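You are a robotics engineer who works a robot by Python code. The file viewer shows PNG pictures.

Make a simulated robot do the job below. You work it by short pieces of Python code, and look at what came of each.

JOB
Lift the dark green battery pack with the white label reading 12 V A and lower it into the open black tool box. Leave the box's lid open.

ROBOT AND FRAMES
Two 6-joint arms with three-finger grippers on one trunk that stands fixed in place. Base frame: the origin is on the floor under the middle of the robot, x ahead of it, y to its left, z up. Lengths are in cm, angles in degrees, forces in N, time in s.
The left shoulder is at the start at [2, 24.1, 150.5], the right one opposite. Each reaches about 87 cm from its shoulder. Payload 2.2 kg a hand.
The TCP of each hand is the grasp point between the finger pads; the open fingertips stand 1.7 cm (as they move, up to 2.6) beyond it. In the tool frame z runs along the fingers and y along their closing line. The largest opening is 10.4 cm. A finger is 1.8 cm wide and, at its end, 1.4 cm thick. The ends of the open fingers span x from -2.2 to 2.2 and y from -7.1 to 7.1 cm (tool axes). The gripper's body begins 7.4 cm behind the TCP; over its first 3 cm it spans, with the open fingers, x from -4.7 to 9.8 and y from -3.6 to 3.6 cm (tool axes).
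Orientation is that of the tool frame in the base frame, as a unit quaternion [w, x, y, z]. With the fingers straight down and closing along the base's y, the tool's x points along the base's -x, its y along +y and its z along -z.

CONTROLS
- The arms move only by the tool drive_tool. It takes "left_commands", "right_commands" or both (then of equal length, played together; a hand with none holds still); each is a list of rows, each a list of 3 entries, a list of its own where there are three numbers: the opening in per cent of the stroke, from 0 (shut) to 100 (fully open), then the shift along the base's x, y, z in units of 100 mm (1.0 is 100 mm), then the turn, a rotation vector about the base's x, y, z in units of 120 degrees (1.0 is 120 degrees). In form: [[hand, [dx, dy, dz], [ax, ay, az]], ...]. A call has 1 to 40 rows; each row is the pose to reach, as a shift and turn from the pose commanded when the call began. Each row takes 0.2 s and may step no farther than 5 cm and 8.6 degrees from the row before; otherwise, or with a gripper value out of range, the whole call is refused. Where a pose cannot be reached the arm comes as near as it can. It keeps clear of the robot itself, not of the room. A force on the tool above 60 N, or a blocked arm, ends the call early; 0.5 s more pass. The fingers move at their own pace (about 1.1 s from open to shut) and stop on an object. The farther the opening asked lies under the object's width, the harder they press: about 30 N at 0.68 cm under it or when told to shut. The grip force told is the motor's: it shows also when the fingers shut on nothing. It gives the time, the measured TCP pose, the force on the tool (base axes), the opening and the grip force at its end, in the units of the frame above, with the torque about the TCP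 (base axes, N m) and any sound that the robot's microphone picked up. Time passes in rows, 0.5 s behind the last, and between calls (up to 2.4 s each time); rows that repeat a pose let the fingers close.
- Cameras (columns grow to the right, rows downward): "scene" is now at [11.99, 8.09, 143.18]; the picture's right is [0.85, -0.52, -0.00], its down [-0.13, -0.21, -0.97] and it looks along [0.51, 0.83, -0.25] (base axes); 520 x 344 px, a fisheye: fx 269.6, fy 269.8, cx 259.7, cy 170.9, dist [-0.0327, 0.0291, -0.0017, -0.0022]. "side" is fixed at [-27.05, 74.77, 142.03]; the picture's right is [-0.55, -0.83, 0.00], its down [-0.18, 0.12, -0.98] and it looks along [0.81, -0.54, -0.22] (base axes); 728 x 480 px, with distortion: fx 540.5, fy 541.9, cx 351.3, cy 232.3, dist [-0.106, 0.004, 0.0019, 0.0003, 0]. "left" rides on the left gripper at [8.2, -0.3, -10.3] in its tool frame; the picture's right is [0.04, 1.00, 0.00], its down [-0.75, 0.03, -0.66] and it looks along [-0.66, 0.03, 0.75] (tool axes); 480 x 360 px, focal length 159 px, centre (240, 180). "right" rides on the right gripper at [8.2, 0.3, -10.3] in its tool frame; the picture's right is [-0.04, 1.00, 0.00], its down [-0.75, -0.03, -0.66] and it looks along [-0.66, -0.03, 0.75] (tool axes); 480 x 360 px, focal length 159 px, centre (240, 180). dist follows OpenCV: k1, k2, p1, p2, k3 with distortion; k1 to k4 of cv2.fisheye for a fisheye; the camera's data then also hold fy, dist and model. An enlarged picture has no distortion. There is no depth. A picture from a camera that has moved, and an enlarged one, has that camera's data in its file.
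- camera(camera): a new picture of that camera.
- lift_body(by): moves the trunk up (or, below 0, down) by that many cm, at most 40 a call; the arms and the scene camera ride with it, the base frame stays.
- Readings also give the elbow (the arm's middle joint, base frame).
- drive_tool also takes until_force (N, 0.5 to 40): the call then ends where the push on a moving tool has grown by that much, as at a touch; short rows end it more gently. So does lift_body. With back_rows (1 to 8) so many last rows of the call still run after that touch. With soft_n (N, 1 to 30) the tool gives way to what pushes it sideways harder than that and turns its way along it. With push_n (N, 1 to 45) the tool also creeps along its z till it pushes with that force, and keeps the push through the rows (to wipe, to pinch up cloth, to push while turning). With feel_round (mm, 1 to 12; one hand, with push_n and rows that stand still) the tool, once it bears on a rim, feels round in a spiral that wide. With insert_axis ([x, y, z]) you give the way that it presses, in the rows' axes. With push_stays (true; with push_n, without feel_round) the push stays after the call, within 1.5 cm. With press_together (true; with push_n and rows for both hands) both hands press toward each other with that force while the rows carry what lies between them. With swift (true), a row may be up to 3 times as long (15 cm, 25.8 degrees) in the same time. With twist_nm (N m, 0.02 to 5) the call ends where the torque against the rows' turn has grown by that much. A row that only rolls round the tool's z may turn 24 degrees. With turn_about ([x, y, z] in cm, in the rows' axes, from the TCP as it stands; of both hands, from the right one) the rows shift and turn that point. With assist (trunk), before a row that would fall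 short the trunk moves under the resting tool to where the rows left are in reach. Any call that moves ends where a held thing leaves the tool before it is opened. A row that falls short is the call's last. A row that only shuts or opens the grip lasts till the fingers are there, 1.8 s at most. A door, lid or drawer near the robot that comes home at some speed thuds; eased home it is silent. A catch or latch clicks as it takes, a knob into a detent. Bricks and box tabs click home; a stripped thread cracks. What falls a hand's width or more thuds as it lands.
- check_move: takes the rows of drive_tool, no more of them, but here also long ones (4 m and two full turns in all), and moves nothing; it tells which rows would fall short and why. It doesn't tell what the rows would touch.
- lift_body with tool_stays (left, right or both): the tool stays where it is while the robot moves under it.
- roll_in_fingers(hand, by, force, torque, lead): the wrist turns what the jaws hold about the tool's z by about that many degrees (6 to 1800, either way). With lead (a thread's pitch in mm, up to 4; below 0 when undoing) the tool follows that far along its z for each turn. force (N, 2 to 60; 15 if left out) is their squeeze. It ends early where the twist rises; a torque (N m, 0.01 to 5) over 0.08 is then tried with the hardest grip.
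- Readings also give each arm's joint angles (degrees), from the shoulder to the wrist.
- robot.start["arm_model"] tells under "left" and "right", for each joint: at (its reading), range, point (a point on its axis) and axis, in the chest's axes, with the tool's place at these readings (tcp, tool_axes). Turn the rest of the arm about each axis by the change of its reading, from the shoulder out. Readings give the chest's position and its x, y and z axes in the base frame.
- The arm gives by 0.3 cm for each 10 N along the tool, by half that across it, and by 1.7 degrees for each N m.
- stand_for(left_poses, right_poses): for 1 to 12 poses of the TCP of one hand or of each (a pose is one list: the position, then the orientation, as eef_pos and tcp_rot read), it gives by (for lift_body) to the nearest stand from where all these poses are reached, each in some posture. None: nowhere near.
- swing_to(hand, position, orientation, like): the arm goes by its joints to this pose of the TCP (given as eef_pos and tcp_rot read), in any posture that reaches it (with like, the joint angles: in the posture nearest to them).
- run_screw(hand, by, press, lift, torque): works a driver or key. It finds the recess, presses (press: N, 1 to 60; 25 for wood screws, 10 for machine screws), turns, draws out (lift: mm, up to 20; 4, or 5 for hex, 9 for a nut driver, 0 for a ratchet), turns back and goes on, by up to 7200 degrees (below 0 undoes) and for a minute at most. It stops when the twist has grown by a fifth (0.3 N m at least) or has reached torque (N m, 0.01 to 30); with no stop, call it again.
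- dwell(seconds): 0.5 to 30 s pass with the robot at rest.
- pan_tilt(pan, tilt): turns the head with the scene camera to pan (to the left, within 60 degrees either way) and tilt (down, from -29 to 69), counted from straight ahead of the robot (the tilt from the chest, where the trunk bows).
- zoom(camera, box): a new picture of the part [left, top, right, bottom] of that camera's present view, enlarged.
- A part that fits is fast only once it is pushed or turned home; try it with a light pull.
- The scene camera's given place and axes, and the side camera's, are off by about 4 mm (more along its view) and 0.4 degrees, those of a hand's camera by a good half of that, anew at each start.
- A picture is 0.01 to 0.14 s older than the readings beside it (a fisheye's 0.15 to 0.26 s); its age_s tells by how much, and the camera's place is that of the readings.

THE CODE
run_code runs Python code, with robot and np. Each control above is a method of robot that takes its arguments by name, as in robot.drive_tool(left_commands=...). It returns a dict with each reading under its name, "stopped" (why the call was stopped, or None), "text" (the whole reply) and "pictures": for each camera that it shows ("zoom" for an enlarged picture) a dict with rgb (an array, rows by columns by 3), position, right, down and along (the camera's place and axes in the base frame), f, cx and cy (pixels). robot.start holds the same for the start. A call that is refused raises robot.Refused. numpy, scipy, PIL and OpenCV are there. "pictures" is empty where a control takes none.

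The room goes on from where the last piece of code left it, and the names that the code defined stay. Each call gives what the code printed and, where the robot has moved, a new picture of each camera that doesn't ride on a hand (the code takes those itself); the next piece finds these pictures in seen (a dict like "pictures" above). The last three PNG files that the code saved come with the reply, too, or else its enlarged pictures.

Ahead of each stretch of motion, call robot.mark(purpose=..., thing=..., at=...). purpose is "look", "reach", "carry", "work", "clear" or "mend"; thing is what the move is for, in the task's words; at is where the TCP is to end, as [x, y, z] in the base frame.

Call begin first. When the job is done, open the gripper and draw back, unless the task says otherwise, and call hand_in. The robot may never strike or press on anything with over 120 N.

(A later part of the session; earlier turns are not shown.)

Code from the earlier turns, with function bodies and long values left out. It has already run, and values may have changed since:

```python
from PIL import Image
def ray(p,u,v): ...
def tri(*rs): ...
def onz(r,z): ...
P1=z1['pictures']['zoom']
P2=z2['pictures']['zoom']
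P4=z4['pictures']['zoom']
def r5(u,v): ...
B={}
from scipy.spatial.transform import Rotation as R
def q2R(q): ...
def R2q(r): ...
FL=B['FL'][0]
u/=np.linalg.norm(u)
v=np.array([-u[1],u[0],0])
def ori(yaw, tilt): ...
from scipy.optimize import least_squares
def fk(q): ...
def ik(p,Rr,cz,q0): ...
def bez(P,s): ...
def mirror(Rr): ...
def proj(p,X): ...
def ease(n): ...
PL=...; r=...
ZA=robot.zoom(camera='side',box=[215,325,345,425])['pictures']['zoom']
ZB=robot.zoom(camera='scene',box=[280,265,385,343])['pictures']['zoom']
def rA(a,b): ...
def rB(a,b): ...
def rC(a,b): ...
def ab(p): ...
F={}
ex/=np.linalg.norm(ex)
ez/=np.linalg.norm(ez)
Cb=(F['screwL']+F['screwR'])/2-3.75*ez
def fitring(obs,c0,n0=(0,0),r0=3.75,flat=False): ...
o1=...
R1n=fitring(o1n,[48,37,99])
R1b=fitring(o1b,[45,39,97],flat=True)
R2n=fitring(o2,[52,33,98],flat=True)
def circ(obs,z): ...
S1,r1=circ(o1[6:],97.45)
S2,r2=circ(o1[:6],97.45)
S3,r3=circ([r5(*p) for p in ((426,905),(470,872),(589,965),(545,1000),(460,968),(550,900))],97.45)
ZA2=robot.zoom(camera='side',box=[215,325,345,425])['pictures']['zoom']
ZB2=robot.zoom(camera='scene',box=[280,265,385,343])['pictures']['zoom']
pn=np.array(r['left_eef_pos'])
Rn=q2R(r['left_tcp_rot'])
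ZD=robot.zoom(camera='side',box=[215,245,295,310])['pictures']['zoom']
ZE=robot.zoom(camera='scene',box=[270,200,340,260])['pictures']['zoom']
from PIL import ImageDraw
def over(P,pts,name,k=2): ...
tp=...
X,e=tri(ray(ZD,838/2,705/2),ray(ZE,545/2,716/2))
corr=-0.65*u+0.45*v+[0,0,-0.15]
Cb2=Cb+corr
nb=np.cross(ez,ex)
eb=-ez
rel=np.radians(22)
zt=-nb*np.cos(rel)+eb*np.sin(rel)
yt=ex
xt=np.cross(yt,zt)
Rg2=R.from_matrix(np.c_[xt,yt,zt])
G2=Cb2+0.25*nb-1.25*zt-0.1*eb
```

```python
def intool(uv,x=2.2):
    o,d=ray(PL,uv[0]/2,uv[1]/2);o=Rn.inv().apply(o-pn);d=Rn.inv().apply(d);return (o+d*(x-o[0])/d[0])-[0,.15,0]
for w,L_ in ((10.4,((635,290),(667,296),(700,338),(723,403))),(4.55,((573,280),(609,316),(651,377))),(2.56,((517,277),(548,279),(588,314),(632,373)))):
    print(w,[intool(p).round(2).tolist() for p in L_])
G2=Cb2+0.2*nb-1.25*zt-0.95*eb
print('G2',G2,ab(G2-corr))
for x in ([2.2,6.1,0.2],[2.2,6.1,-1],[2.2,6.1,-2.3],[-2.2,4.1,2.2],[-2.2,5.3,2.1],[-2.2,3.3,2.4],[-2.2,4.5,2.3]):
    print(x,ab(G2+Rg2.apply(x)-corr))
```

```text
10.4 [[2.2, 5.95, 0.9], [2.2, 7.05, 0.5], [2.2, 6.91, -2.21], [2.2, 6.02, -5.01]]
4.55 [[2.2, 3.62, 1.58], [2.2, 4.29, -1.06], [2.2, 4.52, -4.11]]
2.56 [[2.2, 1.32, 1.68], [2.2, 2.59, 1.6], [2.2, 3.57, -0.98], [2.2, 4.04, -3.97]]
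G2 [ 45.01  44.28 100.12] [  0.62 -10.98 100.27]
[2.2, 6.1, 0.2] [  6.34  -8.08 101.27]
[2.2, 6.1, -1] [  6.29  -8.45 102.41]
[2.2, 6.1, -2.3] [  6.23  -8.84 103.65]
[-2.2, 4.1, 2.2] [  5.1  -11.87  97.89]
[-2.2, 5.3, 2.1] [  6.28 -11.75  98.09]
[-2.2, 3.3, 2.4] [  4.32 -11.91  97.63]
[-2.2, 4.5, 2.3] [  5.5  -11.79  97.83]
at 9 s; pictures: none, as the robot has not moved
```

```python
robot.mark(purpose='mend',thing='fallen battery pack 12 V A',at=G2.round(1).tolist())
cmd=pn.copy();Rc=Rn
pre2=G2-6*zt
d=(pre2-cmd)/10;rv=(Rg2*Rc.inv()).as_rotvec(degrees=True)/120
rows=[[79,(d*s).tolist(),(rv*s).tolist()] for s in ease(8)]
r=robot.drive_tool(left_commands=rows);print(r['text']);cmd=pre2.copy();Rc=Rg2
PL2=robot.camera(camera='left')['pictures']['left']
c=proj(PL2,Cb2+2.3*nb)
Z=robot.zoom(camera='left',box=[int(c[0]-100),int(c[1]-75),int(c[0]+100),int(c[1]+75)])['pictures']['zoom']
over(Z,[F[k]+corr for k in ('lab_farL','lab_nearL','lab_farR','lab_nearR','plus')],'a.png')
ZB2=robot.zoom(camera='scene',box=[270,255,365,335])['pictures']['zoom'];over(ZB2,[],'b.png')
```

```text
t: 10.5
left_eef_pos: [43.45, 43.08, 105.88]
left_tcp_rot: [-0.023, 0.885, 0.437, 0.156]
left_force: [-0.9, -0.5, -0.5]
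left_torque: [-0.03, 0.0, -0.01]
left_gripper_width: 8.25
left_grasp_force: 0.1
left_joint angles: [3.1, 30.0, 0.0, 102.7, 19.1, -90.3, -122.4]
left_elbow: [6.38, 41.51, 120.81]
right_eef_pos: [51.63, -24.14, 111.63]
right_tcp_rot: [0.0, 0.0, 1.0, 0.0]
right_force: [-0.3, 0.3, -0.3]
right_torque: [0.03, 0.0, -0.03]
right_gripper_width: 10.4
right_grasp_force: 0.1
right_joint angles: [29.6, 0.0, 0.0, 85.8, 0.0, -115.4, 0.0]
right_elbow: [21.46, -24.03, 122.02]
left joints allow a turn about the tool's z of: [50.0, -290.0]
trunk travel left (down, up): [-69.6, 4.6]
chest position: [0.05, -0.0, 150.37]
chest axes: [[1.0, 0.0, -0.0008], [0.0, 1.0, -0.0002], [0.0008, 0.0002, 1.0]]
head pan, tilt: [58.5, 14.3]
at 11 s; pictures: scene, side, a.png, b.png
```

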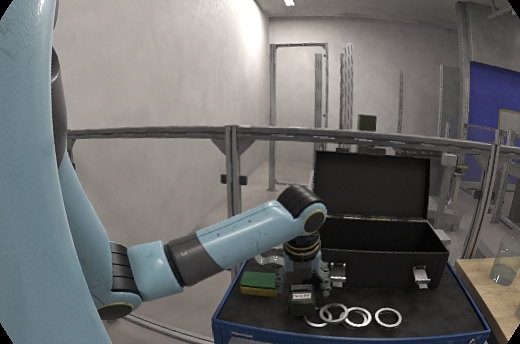

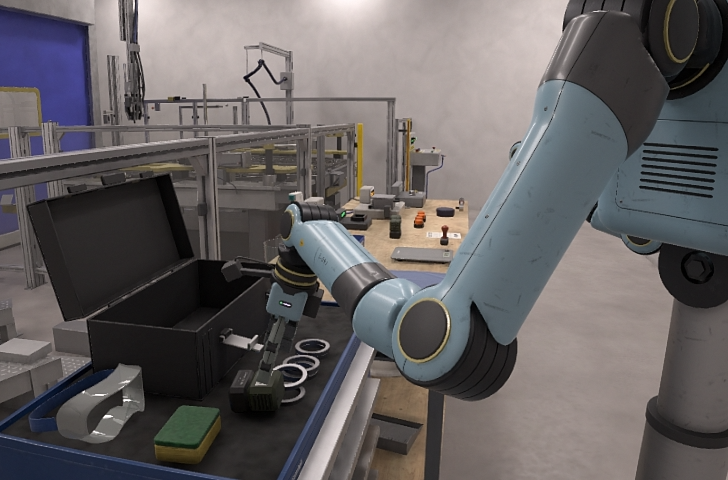

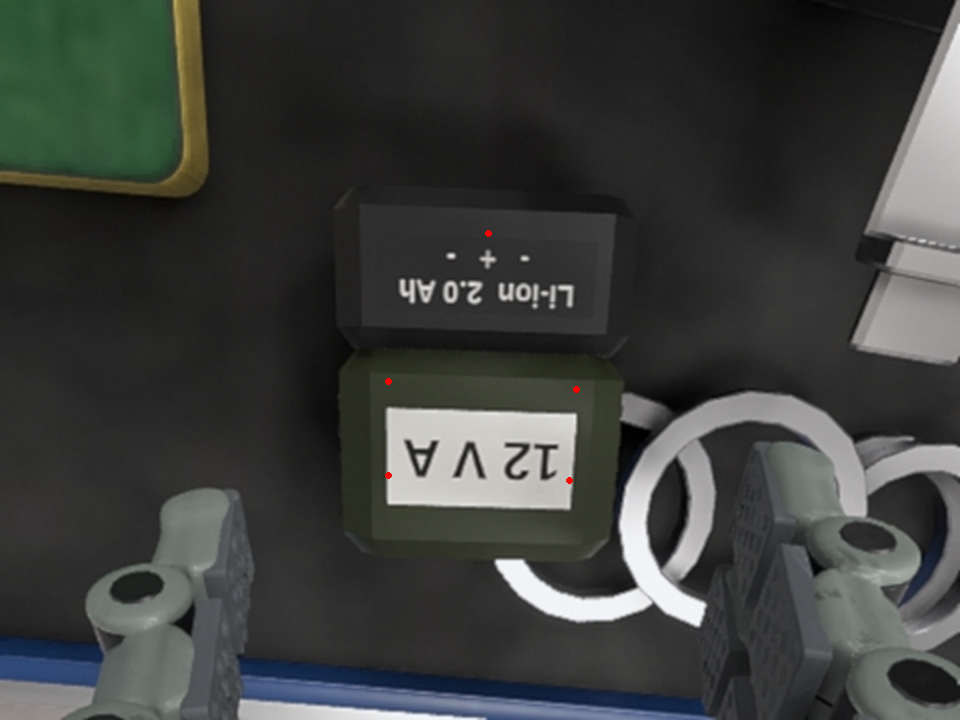

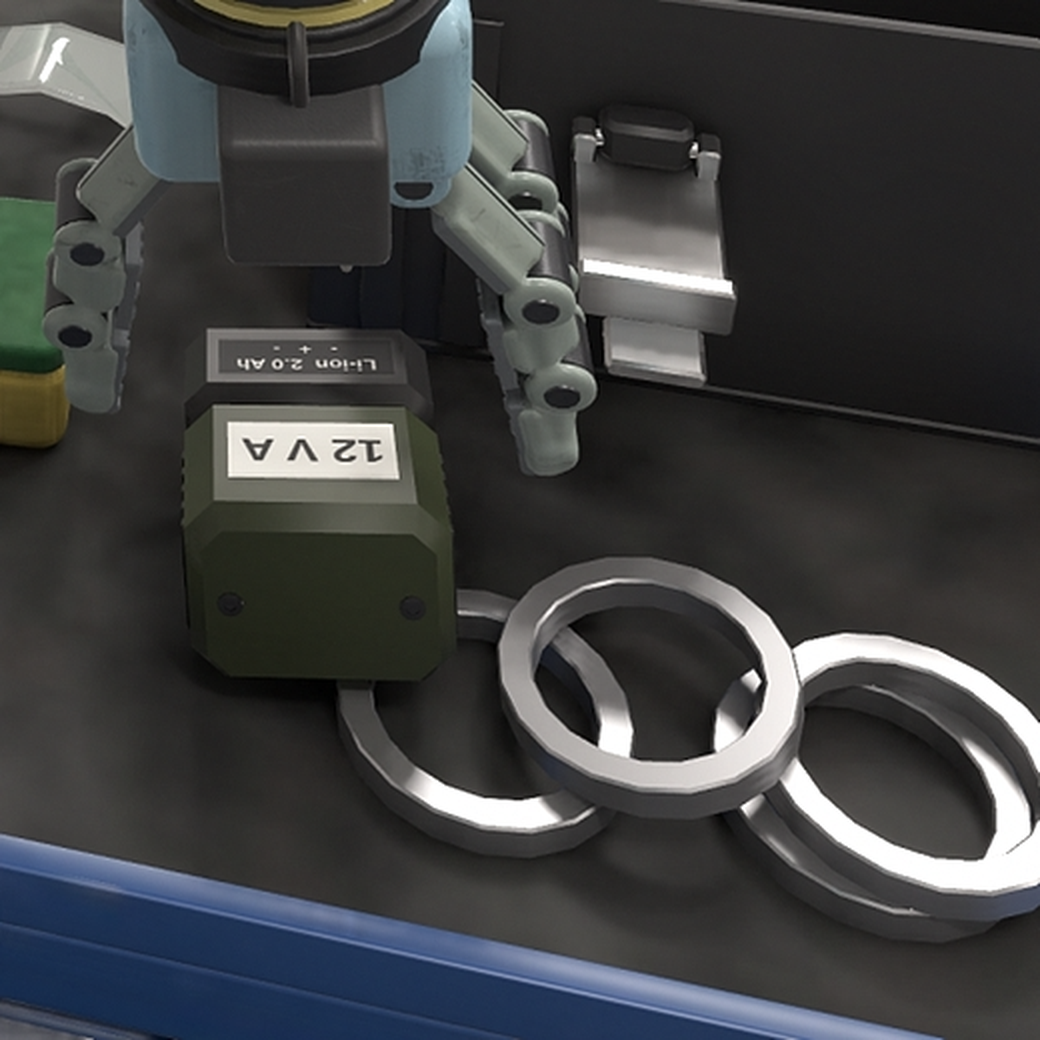

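```python
G2=G2-0.2*eb-0.08*ex
robot.mark(purpose='mend',thing='fallen battery pack 12 V A',at=G2.round(1).tolist())
d=(G2-cmd)/10
rows=[[79,(d*s).tolist(),[0,0,0]] for s in np.arange(1,13)/12]
r=robot.drive_tool(left_commands=rows,until_force=3);print(r['stopped'],r['left_eef_pos'],r['left_force'])
if not r['stopped']:
    cmd=G2.copy()
    r=robot.drive_tool(left_commands=[[0,[0,0,0],[0,0,0]]]*2);print(r['text'])
PL2=robot.camera(camera='left')['pictures']['left'];over(PL2,[],'a.png')
ZB2=robot.zoom(camera='scene',box=[270,255,365,335])['pictures']['zoom'];over(ZB2,[],'b.png')
ZA2=robot.zoom(camera='side',box=[215,325,345,425])['pictures']['zoom'];over(ZA2,[],'c.png')
```

```text
None [44.72, 44.16, 100.25] [0.1, 0.3, 0.3]
t: 14.3
left_eef_pos: [44.68, 44.17, 100.22]
left_tcp_rot: [-0.025, 0.886, 0.436, 0.155]
left_force: [-0.1, -0.3, -0.1]
left_mean force: [-0.24, 0.04, -0.2]
left_torque: [-0.01, 0.03, 0.03]
left_gripper_width: 6.31
left_grasp_force: 28.6
left_joint angles: [4.5, 26.2, 0.0, 91.3, 15.7, -81.0, -126.6]
left_elbow: [7.41, 39.39, 119.96]
right_eef_pos: [51.64, -24.16, 111.63]
right_tcp_rot: [0.0, 0.0, 1.0, 0.0]
right_force: [0.1, -0.3, 0.2]
right_mean force: [0.06, -0.03, 0.54]
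right_torque: [-0.02, 0.03, -0.02]
right_gripper_width: 10.4
right_grasp_force: 0.2
right_joint angles: [29.6, 0.0, 0.0, 85.8, 0.0, -115.4, 0.0]
right_elbow: [21.46, -24.03, 122.02]
left joints allow a turn about the tool's z of: [40.0, -290.0]
trunk travel left (down, up): [-69.6, 4.6]
chest position: [0.08, -0.02, 150.37]
chest axes: [[1.0, 0.0, -0.001], [0.0, 1.0, -0.0001], [0.001, 0.0001, 1.0]]
head pan, tilt: [58.5, 14.3]
at 14 s; pictures: scene, side, a.png, b.png, c.png
```

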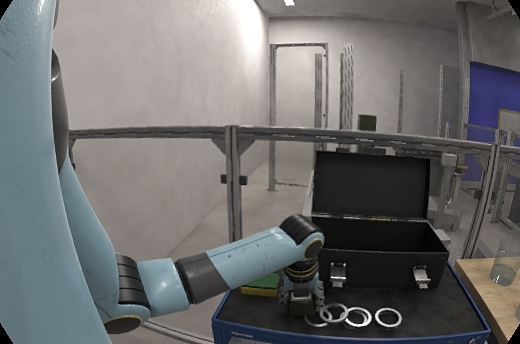

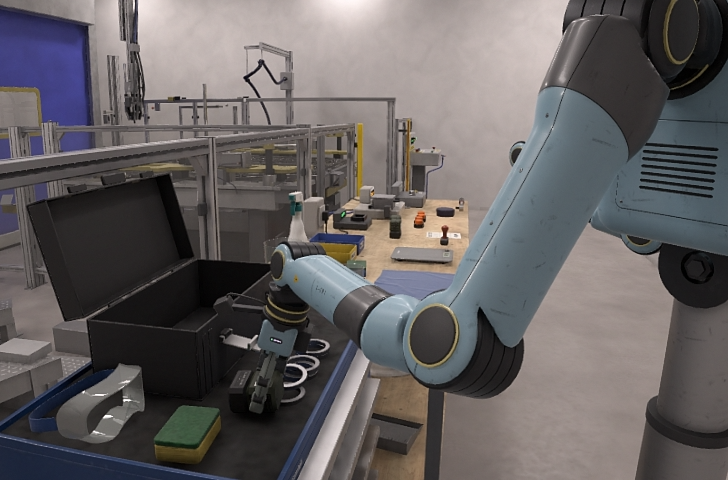

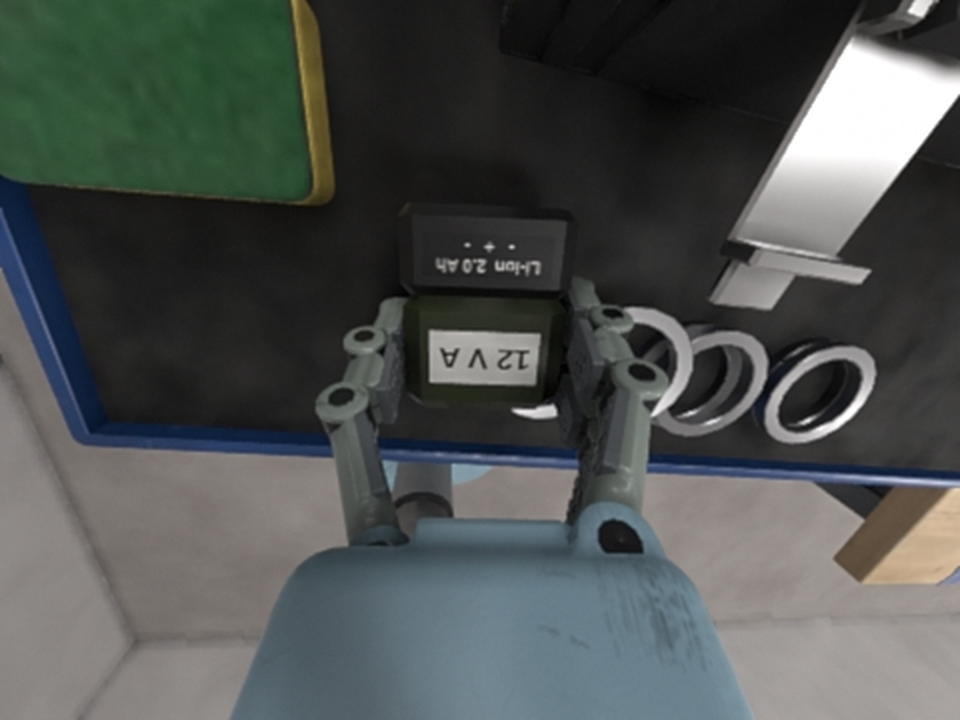

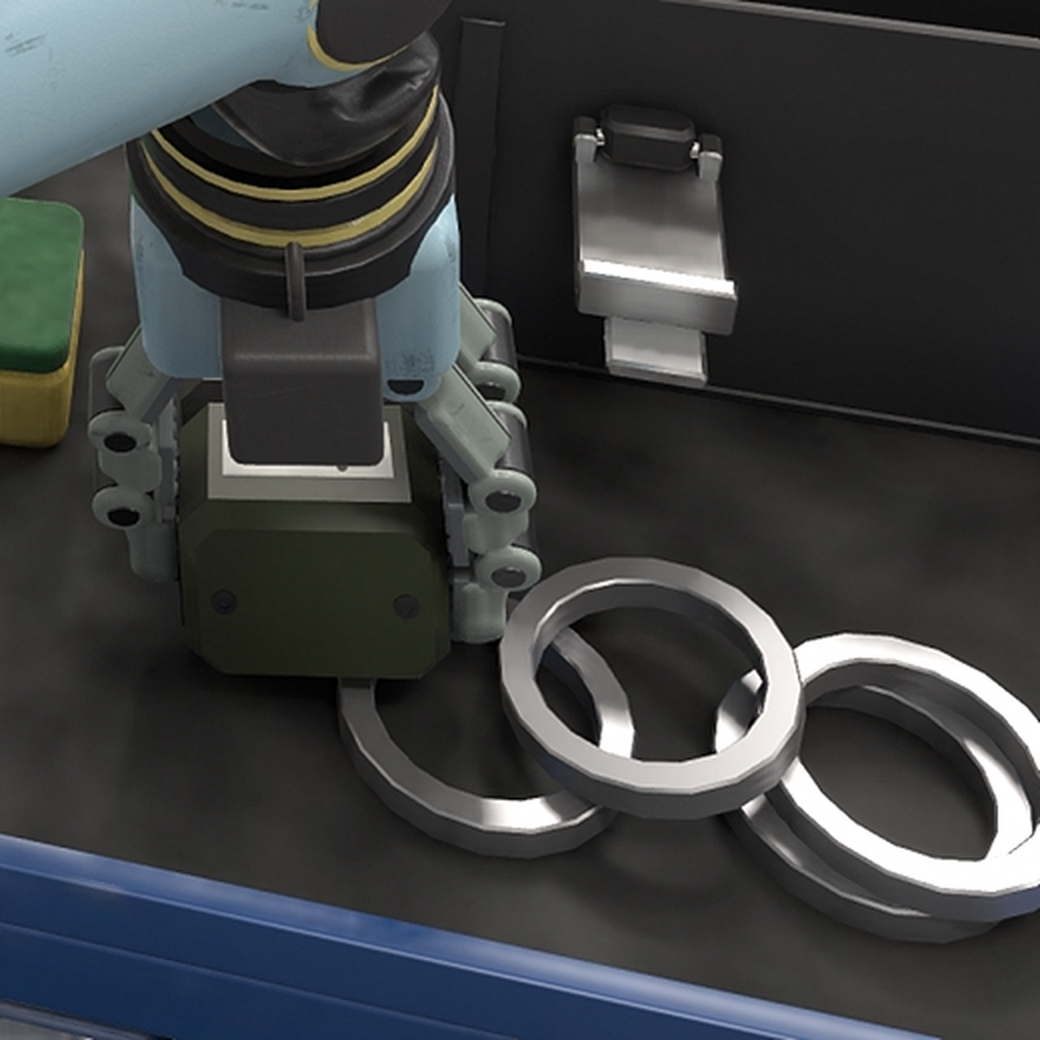

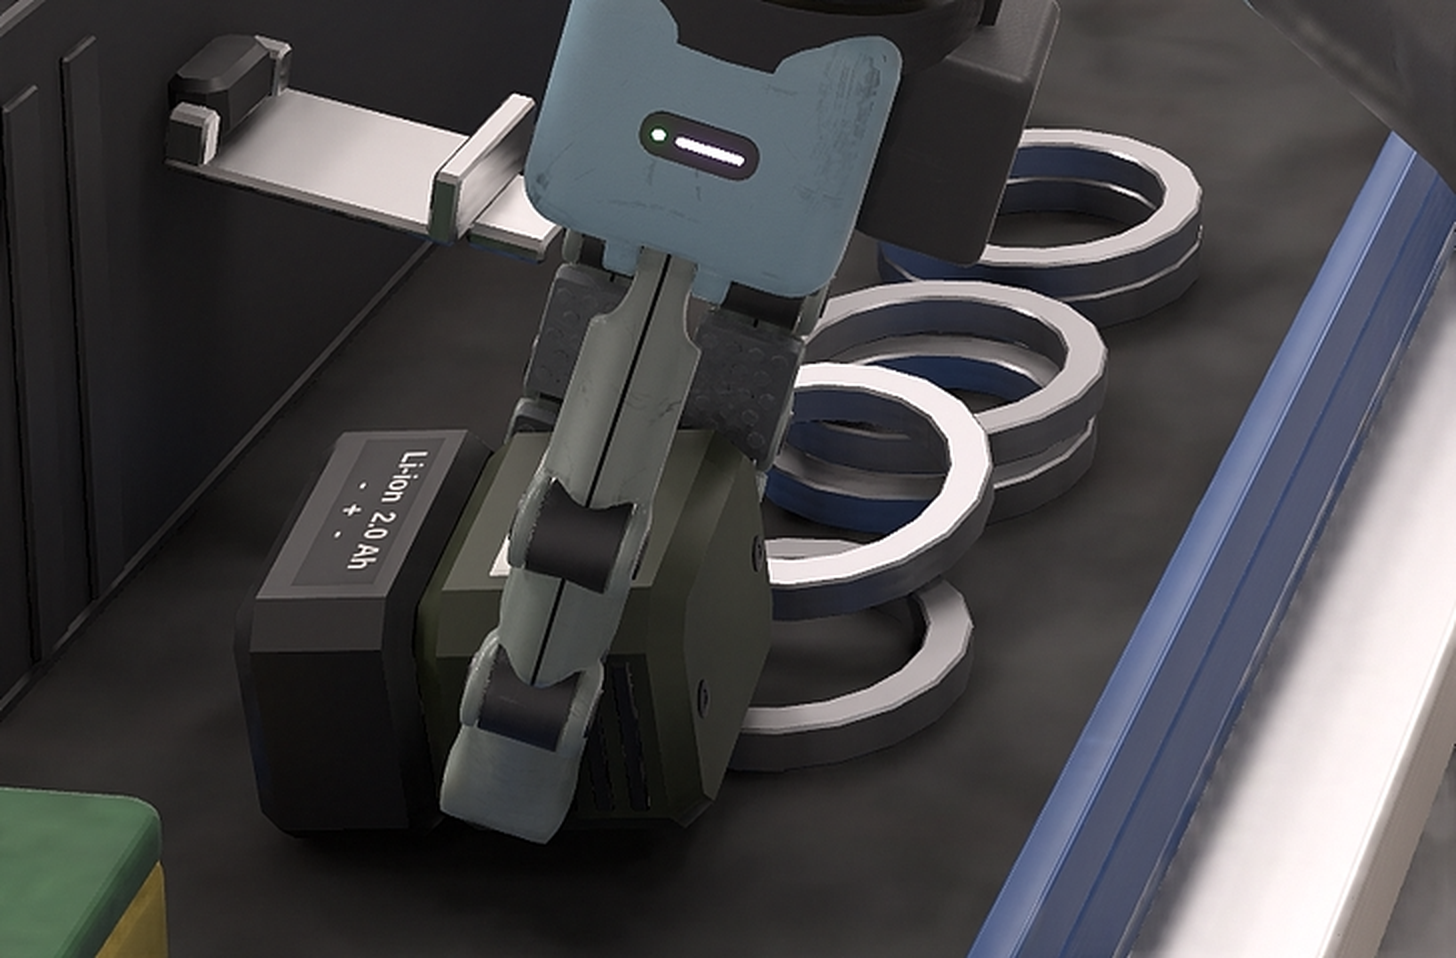

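```python
Ov=FL+corr+10.3*u+10.6*v;Ov[2]=115.8
robot.mark(purpose='carry',thing='battery pack 12 V A into the open black tool box',at=[round(float(Ov[0]),1),round(float(Ov[1]),1),100.0])
Zg=robot.zoom(camera='left',box=[160,90,320,220])['pictures']['zoom']
up=G2+[0,0,3]-0.8*u
d=(up-cmd)/10
rows=[[0,(d*[s,s,1]*s).tolist(),[0,0,0]] for s in ease(5)]
r=robot.drive_tool(left_commands=rows);print(r['text']);cmd=up.copy()
Zh=robot.zoom(camera='left',box=[160,90,320,220])['pictures']['zoom']
Image.fromarray(np.hstack([Zg['rgb'],Zh['rgb']])).save('a.png')
ZA2=robot.zoom(camera='side',box=[215,325,345,425])['pictures']['zoom'];over(ZA2,[],'b.png',1)
```

```text
t: 15.7
left_eef_pos: [44.21, 44.55, 103.28]
left_tcp_rot: [-0.024, 0.886, 0.436, 0.154]
left_force: [0.3, 0.9, -2.3]
left_torque: [-0.03, 0.01, -0.04]
left_gripper_width: 6.31
left_grasp_force: 28.5
left_joint angles: [4.0, 29.5, 0.0, 96.2, 18.9, -85.0, -124.8]
left_elbow: [7.02, 41.21, 120.65]
right_eef_pos: [51.65, -24.14, 111.63]
right_tcp_rot: [0.0, 0.0, 1.0, 0.0]
right_force: [0.1, -0.2, 0.1]
right_torque: [0.0, -0.02, 0.02]
right_gripper_width: 10.4
right_grasp_force: 0.1
right_joint angles: [29.6, 0.0, 0.0, 85.8, 0.0, -115.4, 0.0]
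right_elbow: [21.46, -24.03, 122.02]
left joints allow a turn about the tool's z of: [40.0, -290.0]
trunk travel left (down, up): [-69.6, 4.6]
chest position: [0.08, 0.01, 150.37]
chest axes: [[1.0, 0.0, -0.001], [0.0, 1.0, -0.0003], [0.001, 0.0003, 1.0]]
head pan, tilt: [58.5, 14.3]
at 16 s; pictures: scene, side, a.png, b.png
```

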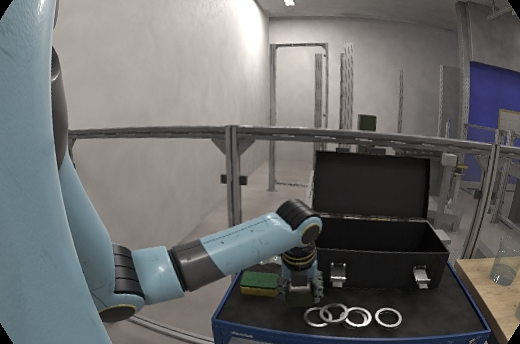

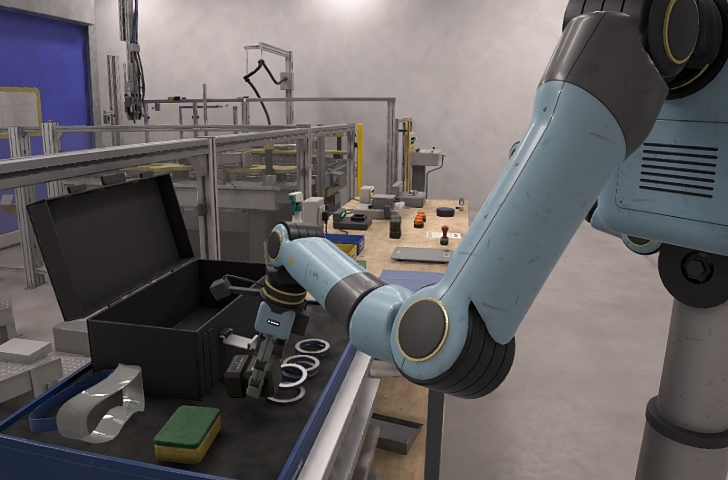

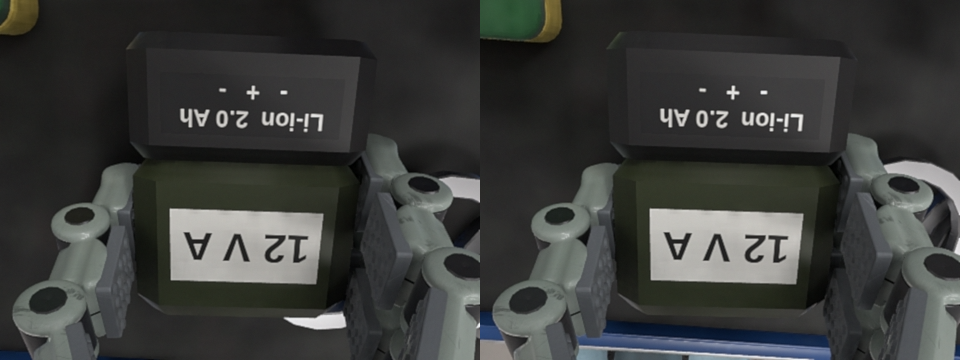

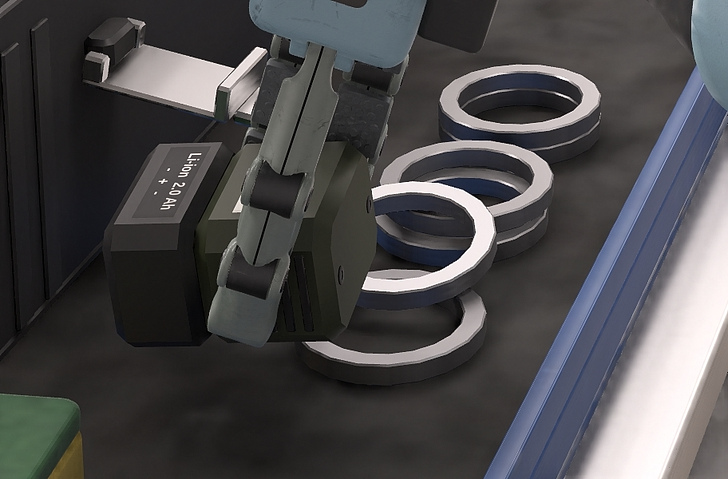

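```python
Rp=ori(-135.5,22)
ctrl=[cmd,cmd+[0,0,10],cmd+[0,0,16.5],cmd+(Ov-cmd)*[.45,.45,0]+[0,0,13],Ov]
ss=np.linspace(0,1,200);PP=np.array([bez(ctrl,s) for s in ss]);L=np.r_[0,np.cumsum(np.linalg.norm(np.diff(PP,axis=0),axis=1))]
E=ease(26);path=[bez(ctrl,np.interp(e*L[-1],L,ss)) for e in E]
rv=(Rp*Rc.inv()).as_rotvec(degrees=True)/120
rows=[[0,((p-cmd)/10).tolist(),(rv*min(1,e*1.4)).tolist()] for p,e in zip(path,E)]
AB=np.array([ab(p-corr) for p in path]);low=AB[AB[:,1]>-7.5][:,2].min()-4.3;print('lowest underside near the rim',low)
chk=robot.check_move(left_commands=rows)['text'];print(chk,Ov,ik(Ov,Rp,150.37,r['left_joint angles']))
if 'every row' in chk and low>109.8:
    r=robot.drive_tool(left_commands=rows);print(r['text']);cmd=Ov.copy();Rc=Rp
    PL=robot.camera(camera='left')['pictures']['left']
    Zs=robot.zoom(camera='side',box=[80,150,320,360])['pictures']['zoom']
    over(PL,[B[k][0]+corr for k in ('FL','BL')]+[np.r_[Ov[:2],96.3]],'a.png');over(Zs,[],'b.png',1)
```

```text
lowest underside near the rim 111.65
every row is in reach [ 67.2   52.47 115.8 ] (array([  60.99,   21.02,    0.  ,   29.05,    0.03,  -72.  , -152.34]), np.float64(9.811031010500591e-14))
t: 21.2
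left_eef_pos: [67.15, 52.3, 115.8]
left_tcp_rot: [-0.07, 0.908, 0.374, 0.177]
left_force: [0.0, 0.1, -2.9]
left_torque: [0.0, 0.0, -0.01]
left_gripper_width: 6.31
left_grasp_force: 28.0
left_joint angles: [60.2, 21.2, 0.0, 30.7, 0.7, -72.7, -152.2]
left_elbow: [31.31, 36.55, 137.04]
right_eef_pos: [51.61, -24.06, 111.64]
right_tcp_rot: [0.0, 0.0, 1.0, 0.0]
right_force: [-0.4, -0.4, 0.5]
right_torque: [0.01, -0.02, 0.01]
right_gripper_width: 10.4
right_grasp_force: 0.0
right_joint angles: [29.6, 0.0, 0.0, 85.8, 0.0, -115.4, 0.0]
right_elbow: [21.46, -24.03, 122.02]
left joints allow a turn about the tool's z of: [20.0, -320.0]
trunk travel left (down, up): [-69.6, 4.6]
chest position: [0.2, 0.03, 150.44]
chest axes: [[1.0, 0.0, -0.0014], [0.0, 1.0, -0.0002], [0.0014, 0.0002, 1.0]]
head pan, tilt: [58.5, 14.3]
at 21 s; pictures: scene, side, a.png, b.png
```

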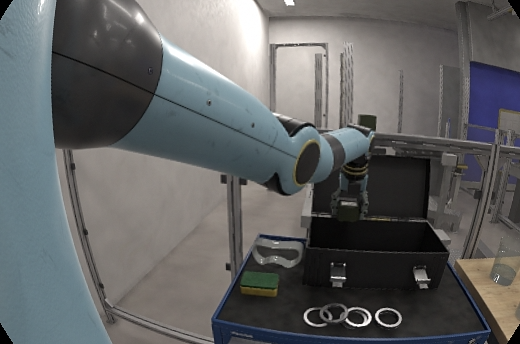

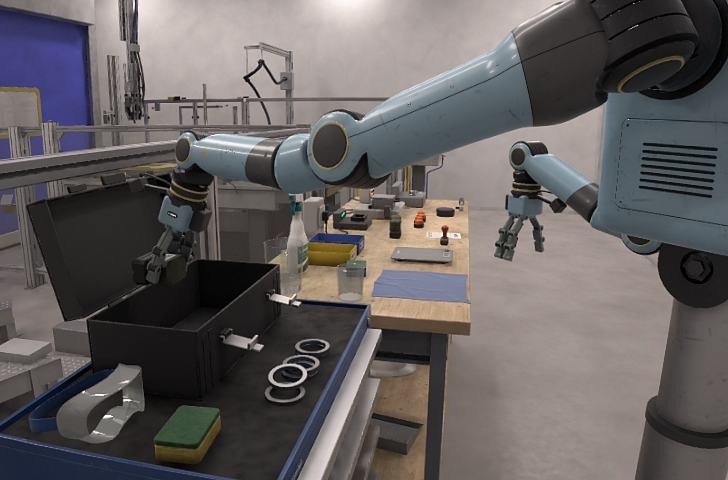

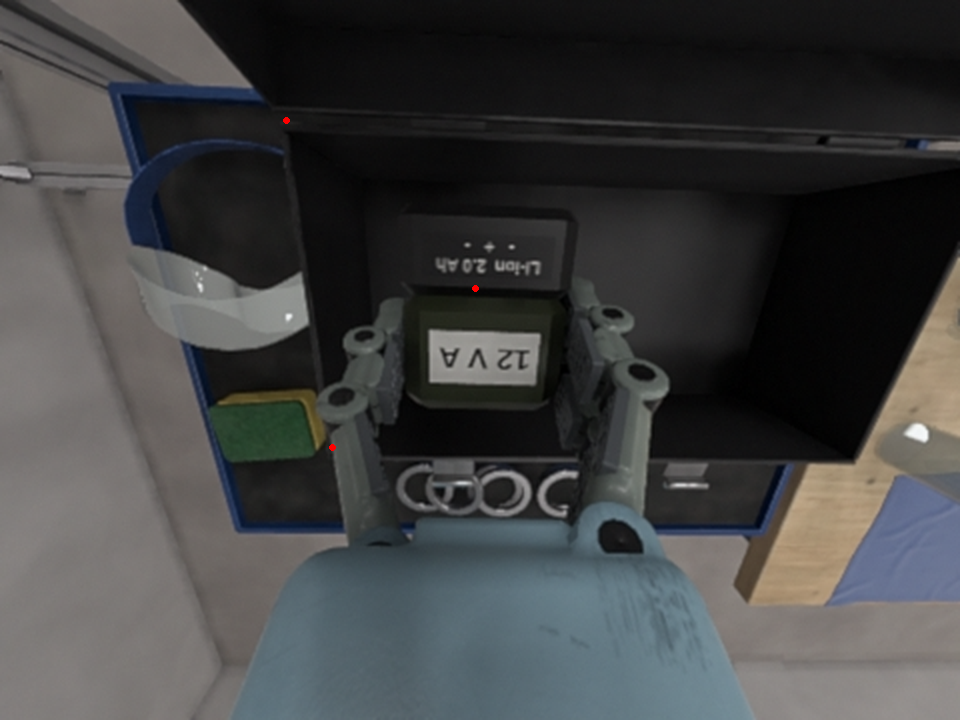

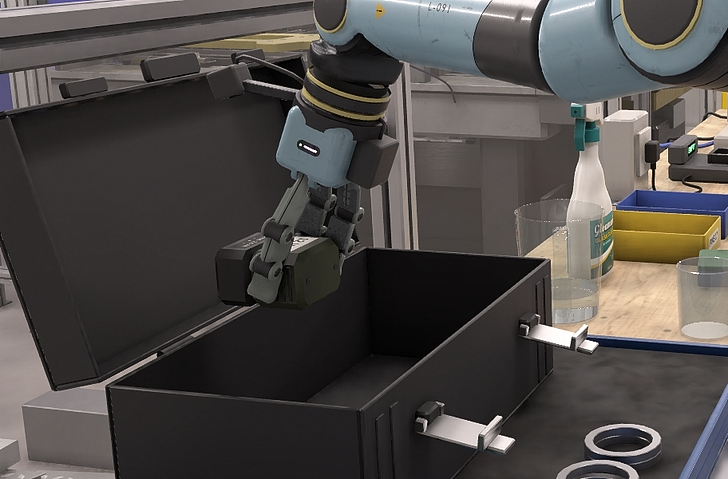

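```python
robot.mark(purpose='carry',thing='battery pack 12 V A into the open black tool box',at=[round(float(Ov[0]),1),round(float(Ov[1]),1),100.0])
r=robot.lift_body(by=-14.3);print(r['stopped'],r['left_eef_pos'],r['left_force'],r['left_gripper_width'],r['right_eef_pos'],r['chest axes'])
if not r['stopped'] and np.linalg.norm(np.array(r['left_force'])-[0,0,-2.5])<2:
    rows=[[0,[0,0,-0.02*i],[0,0,0]] for i in range(1,13)]
    r=robot.drive_tool(left_commands=rows,until_force=3);print(r['text'])
PL=robot.camera(camera='left')['pictures']['left']
Zs=robot.zoom(camera='side',box=[80,170,320,380])['pictures']['zoom']
over(PL,[],'a.png');over(Zs,[],'b.png',1)
```

```text
None [67.06, 52.34, 101.59] [-0.5, -1.2, -2.3] 6.31 [51.56, -24.11, 97.28] [[0.9999, 0.0, -0.0101], [0.0, 1.0, -0.0002], [0.0101, 0.0002, 0.9999]]
t: 26.2
left_eef_pos: [67.11, 52.27, 99.94]
left_tcp_rot: [-0.07, 0.908, 0.373, 0.177]
left_force: [0.4, 1.3, 0.6]
left_torque: [-0.02, 0.09, -0.01]
left_gripper_width: 6.31
left_grasp_force: 28.3
left_joint angles: [59.9, 21.0, 0.0, 29.4, 0.7, -70.8, -151.9]
left_elbow: [31.31, 36.22, 122.47]
right_eef_pos: [51.63, -23.94, 97.15]
right_tcp_rot: [0.0, 0.0, 1.0, 0.0]
right_force: [-0.2, 0.2, -0.3]
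right_torque: [0.03, 0.01, 0.0]
right_gripper_width: 10.4
right_grasp_force: 0.0
right_joint angles: [29.7, -0.1, 0.0, 86.1, -0.1, -115.2, 0.0]
right_elbow: [21.82, -23.94, 107.65]
left joints allow a turn about the tool's z of: [20.0, -320.0]
trunk travel left (down, up): [-55.3, 18.9]
chest position: [0.25, -0.02, 136.09]
chest axes: [[0.9999, 0.0001, -0.0101], [-0.0001, 1.0, -0.0001], [0.0101, 0.0001, 0.9999]]
head pan, tilt: [58.5, 14.3]
stopped in row 11 (left hand): the force on the tool changed by as much as was asked; the commanded pose now lies on the row's line, as far along as the tool got
at 26 s; pictures: scene, side, a.png, b.png
```

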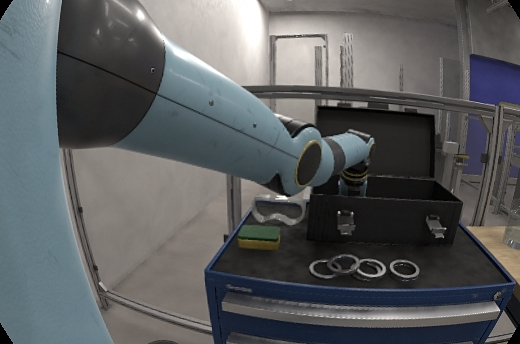

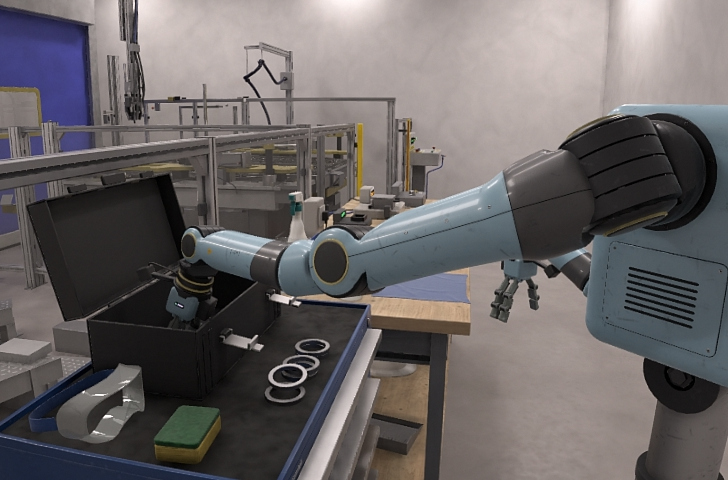

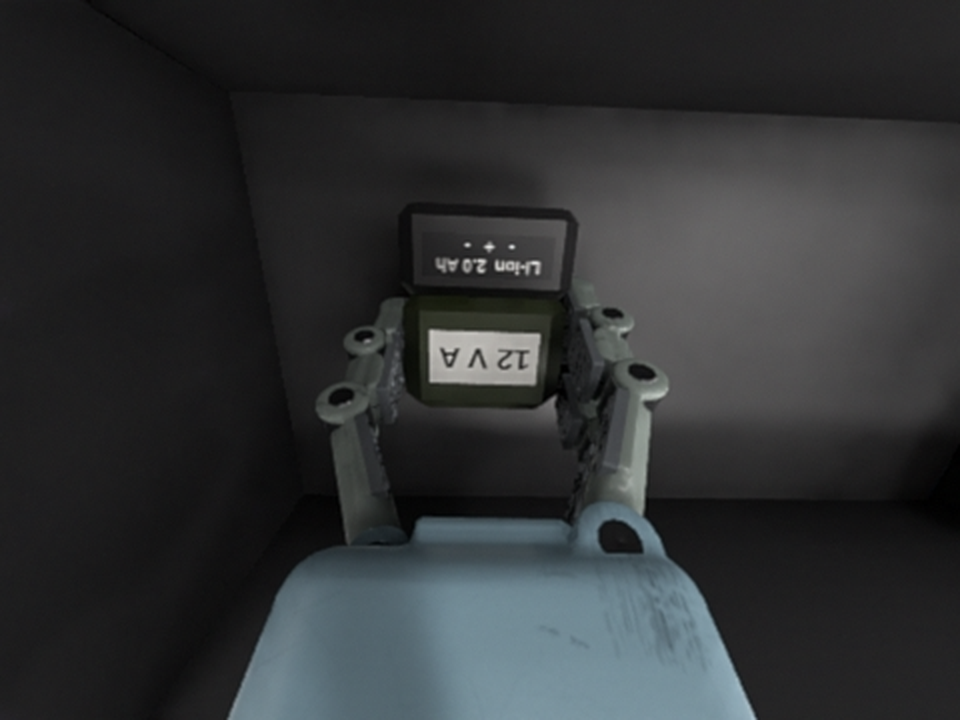

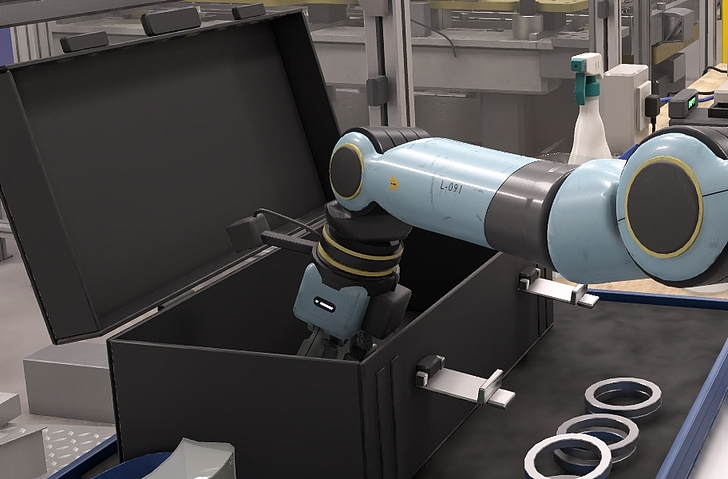

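```python
p0=np.array(r['left_eef_pos']);end=np.array([0,0,19.])-9*v
robot.mark(purpose='clear',thing='battery pack 12 V A in the tool box',at=(p0+end).round(1).tolist())
ctrl=[[0,0,0],[0,0,10],[0,0,17]-1*v,end]
ss=np.linspace(0,1,200);PP=np.array([bez(ctrl,s) for s in ss]);L=np.r_[0,np.cumsum(np.linalg.norm(np.diff(PP,axis=0),axis=1))]
rows=[[81,[0,0,0],[0,0,0]]]+[[81,(bez(ctrl,np.interp(e*L[-1],L,ss))/10).tolist(),[0,0,0]] for e in ease(13)]
chk=robot.check_move(left_commands=rows)['text'];print(chk)
if 'every row' in chk:
    r=robot.drive_tool(left_commands=rows);print(r['text'])
    PL=robot.camera(camera='left')['pictures']['left'];over(PL,[],'a.png')
    ZA2=robot.zoom(camera='side',box=[215,325,345,425])['pictures']['zoom'];over(ZA2,[],'b.png')
    P4b=robot.zoom(camera='side',box=[10,160,320,420])['pictures']['zoom'];Image.fromarray(np.vstack([P4['rgb'],P4b['rgb']])).save('c.png')
```

```text
every row is in reach
t: 29.5
left_eef_pos: [60.79, 46.02, 118.85]
left_tcp_rot: [-0.07, 0.908, 0.372, 0.178]
left_force: [0.8, -0.3, 0.2]
left_torque: [0.03, 0.01, -0.01]
left_gripper_width: 8.45
left_grasp_force: 0.1
left_joint angles: [54.1, 21.9, 0.0, 77.7, 2.8, -113.5, -149.4]
left_elbow: [29.74, 36.75, 119.72]
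right_eef_pos: [51.62, -23.94, 97.16]
right_tcp_rot: [0.0, 0.0, 1.0, 0.0]
right_force: [-0.2, 0.0, -0.3]
right_torque: [-0.01, -0.01, 0.01]
right_gripper_width: 10.4
right_grasp_force: 0.0
right_joint angles: [29.7, -0.1, 0.0, 86.1, -0.1, -115.2, 0.0]
right_elbow: [21.82, -23.94, 107.65]
left joints allow a turn about the tool's z of: [20.0, -320.0]
trunk travel left (down, up): [-55.3, 18.9]
chest position: [0.23, -0.02, 136.09]
chest axes: [[1.0, 0.0, -0.0099], [0.0, 1.0, -0.0001], [0.0099, 0.0001, 1.0]]
head pan, tilt: [58.5, 14.3]
at 30 s; pictures: scene, side, a.png, b.png, c.png
```

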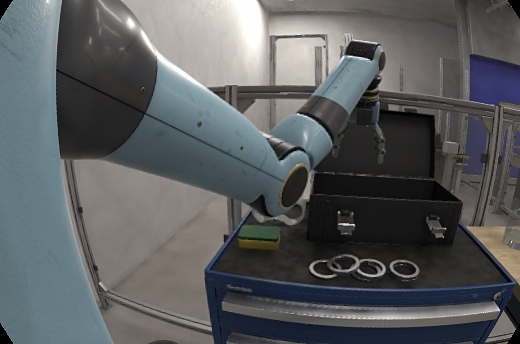

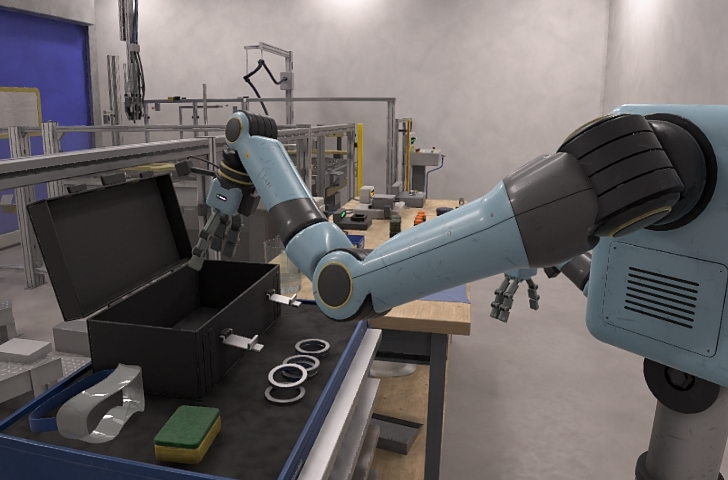

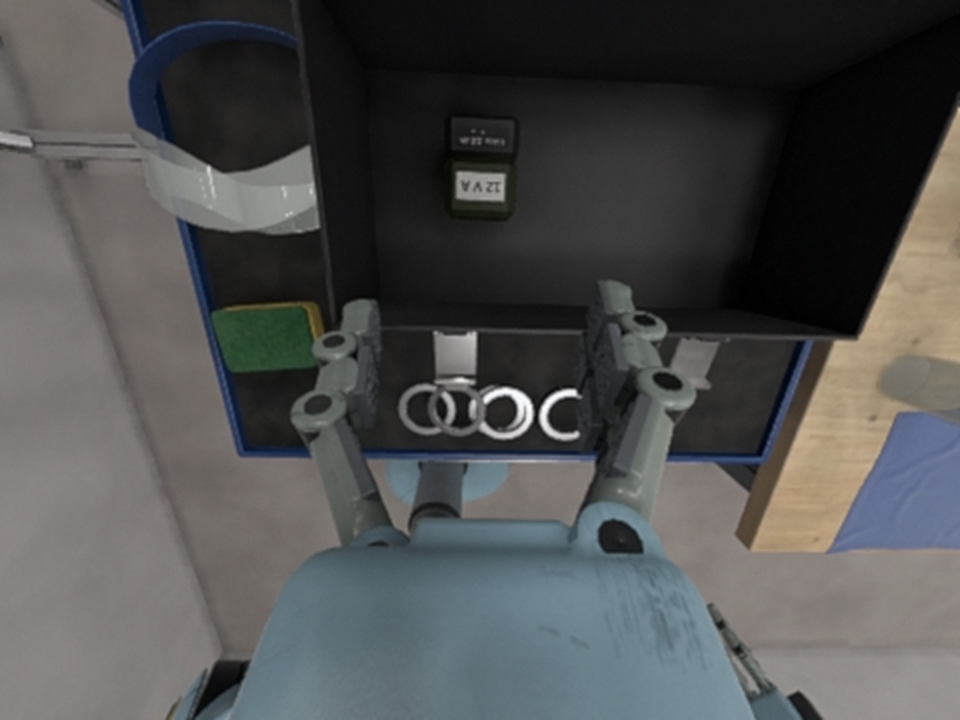

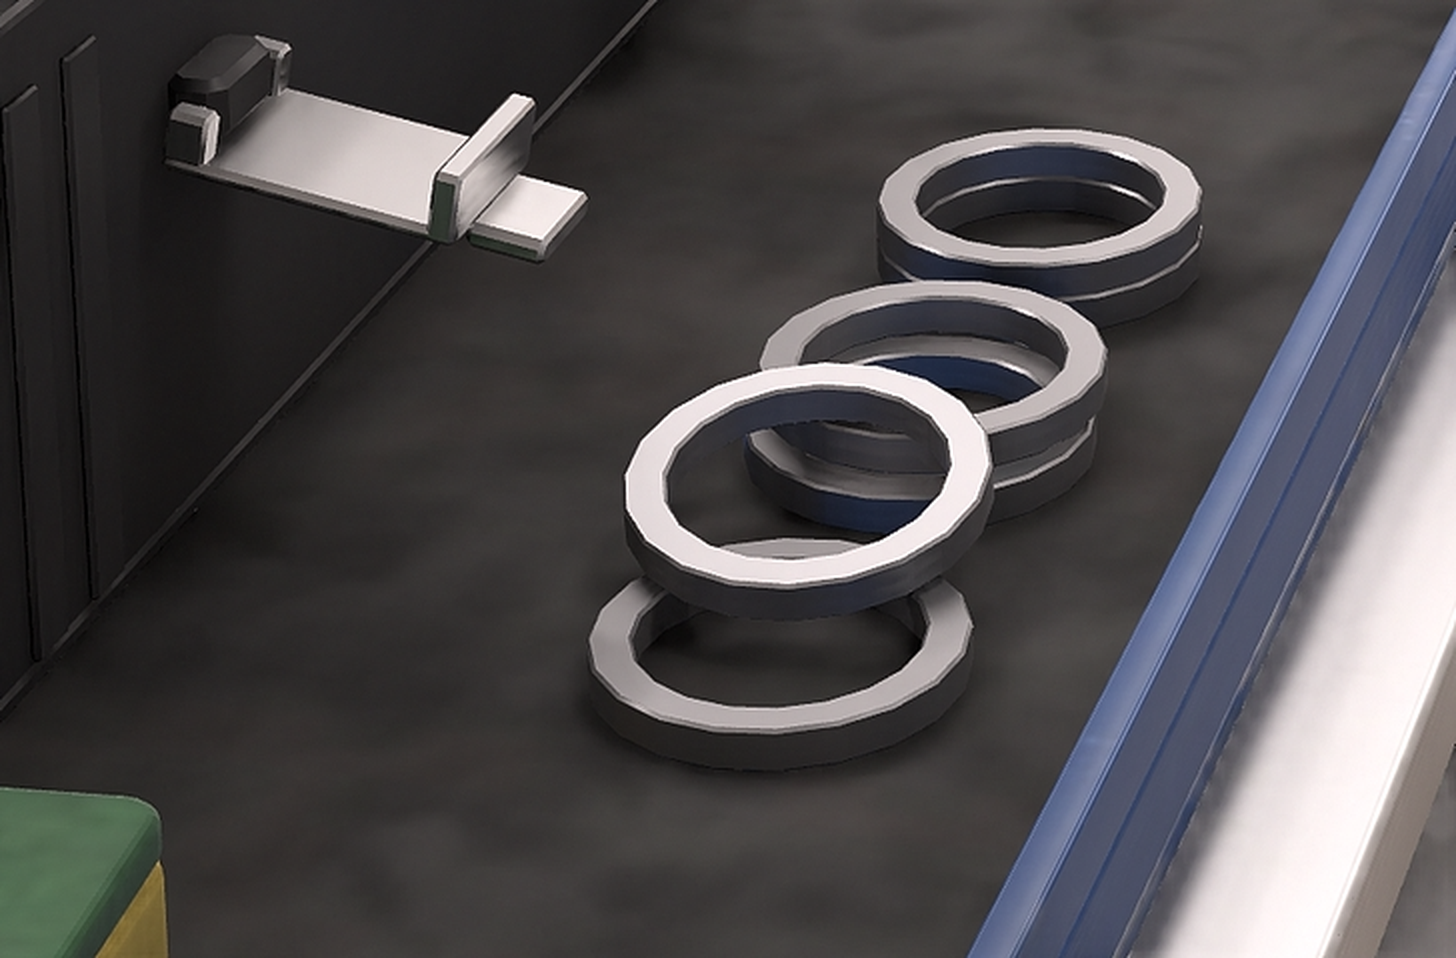

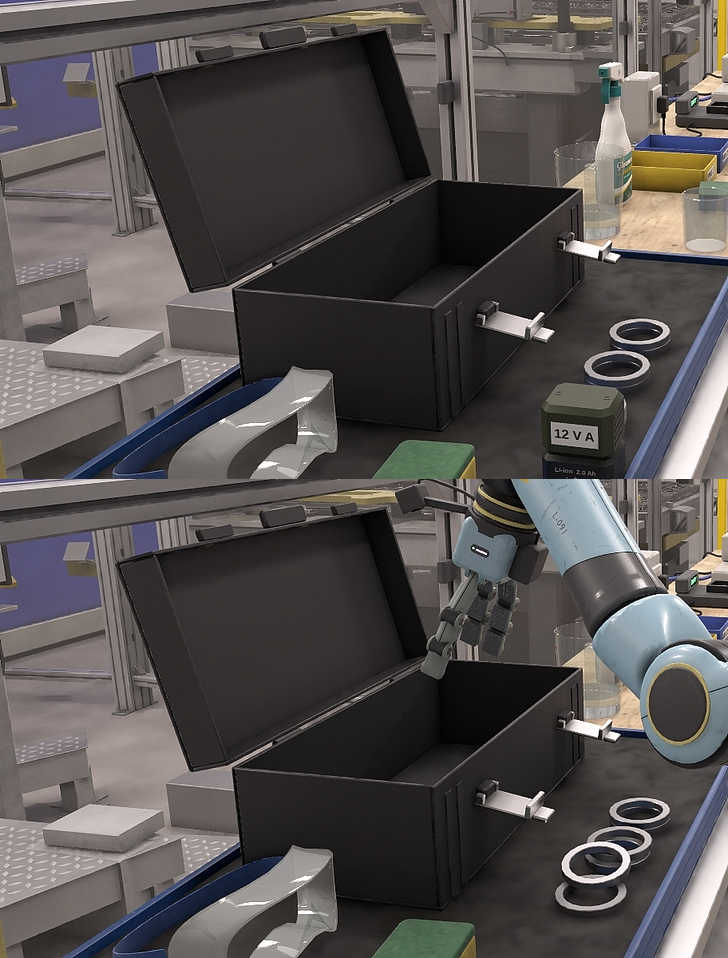

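Request:
hand_in()

```text
Handed in.
```

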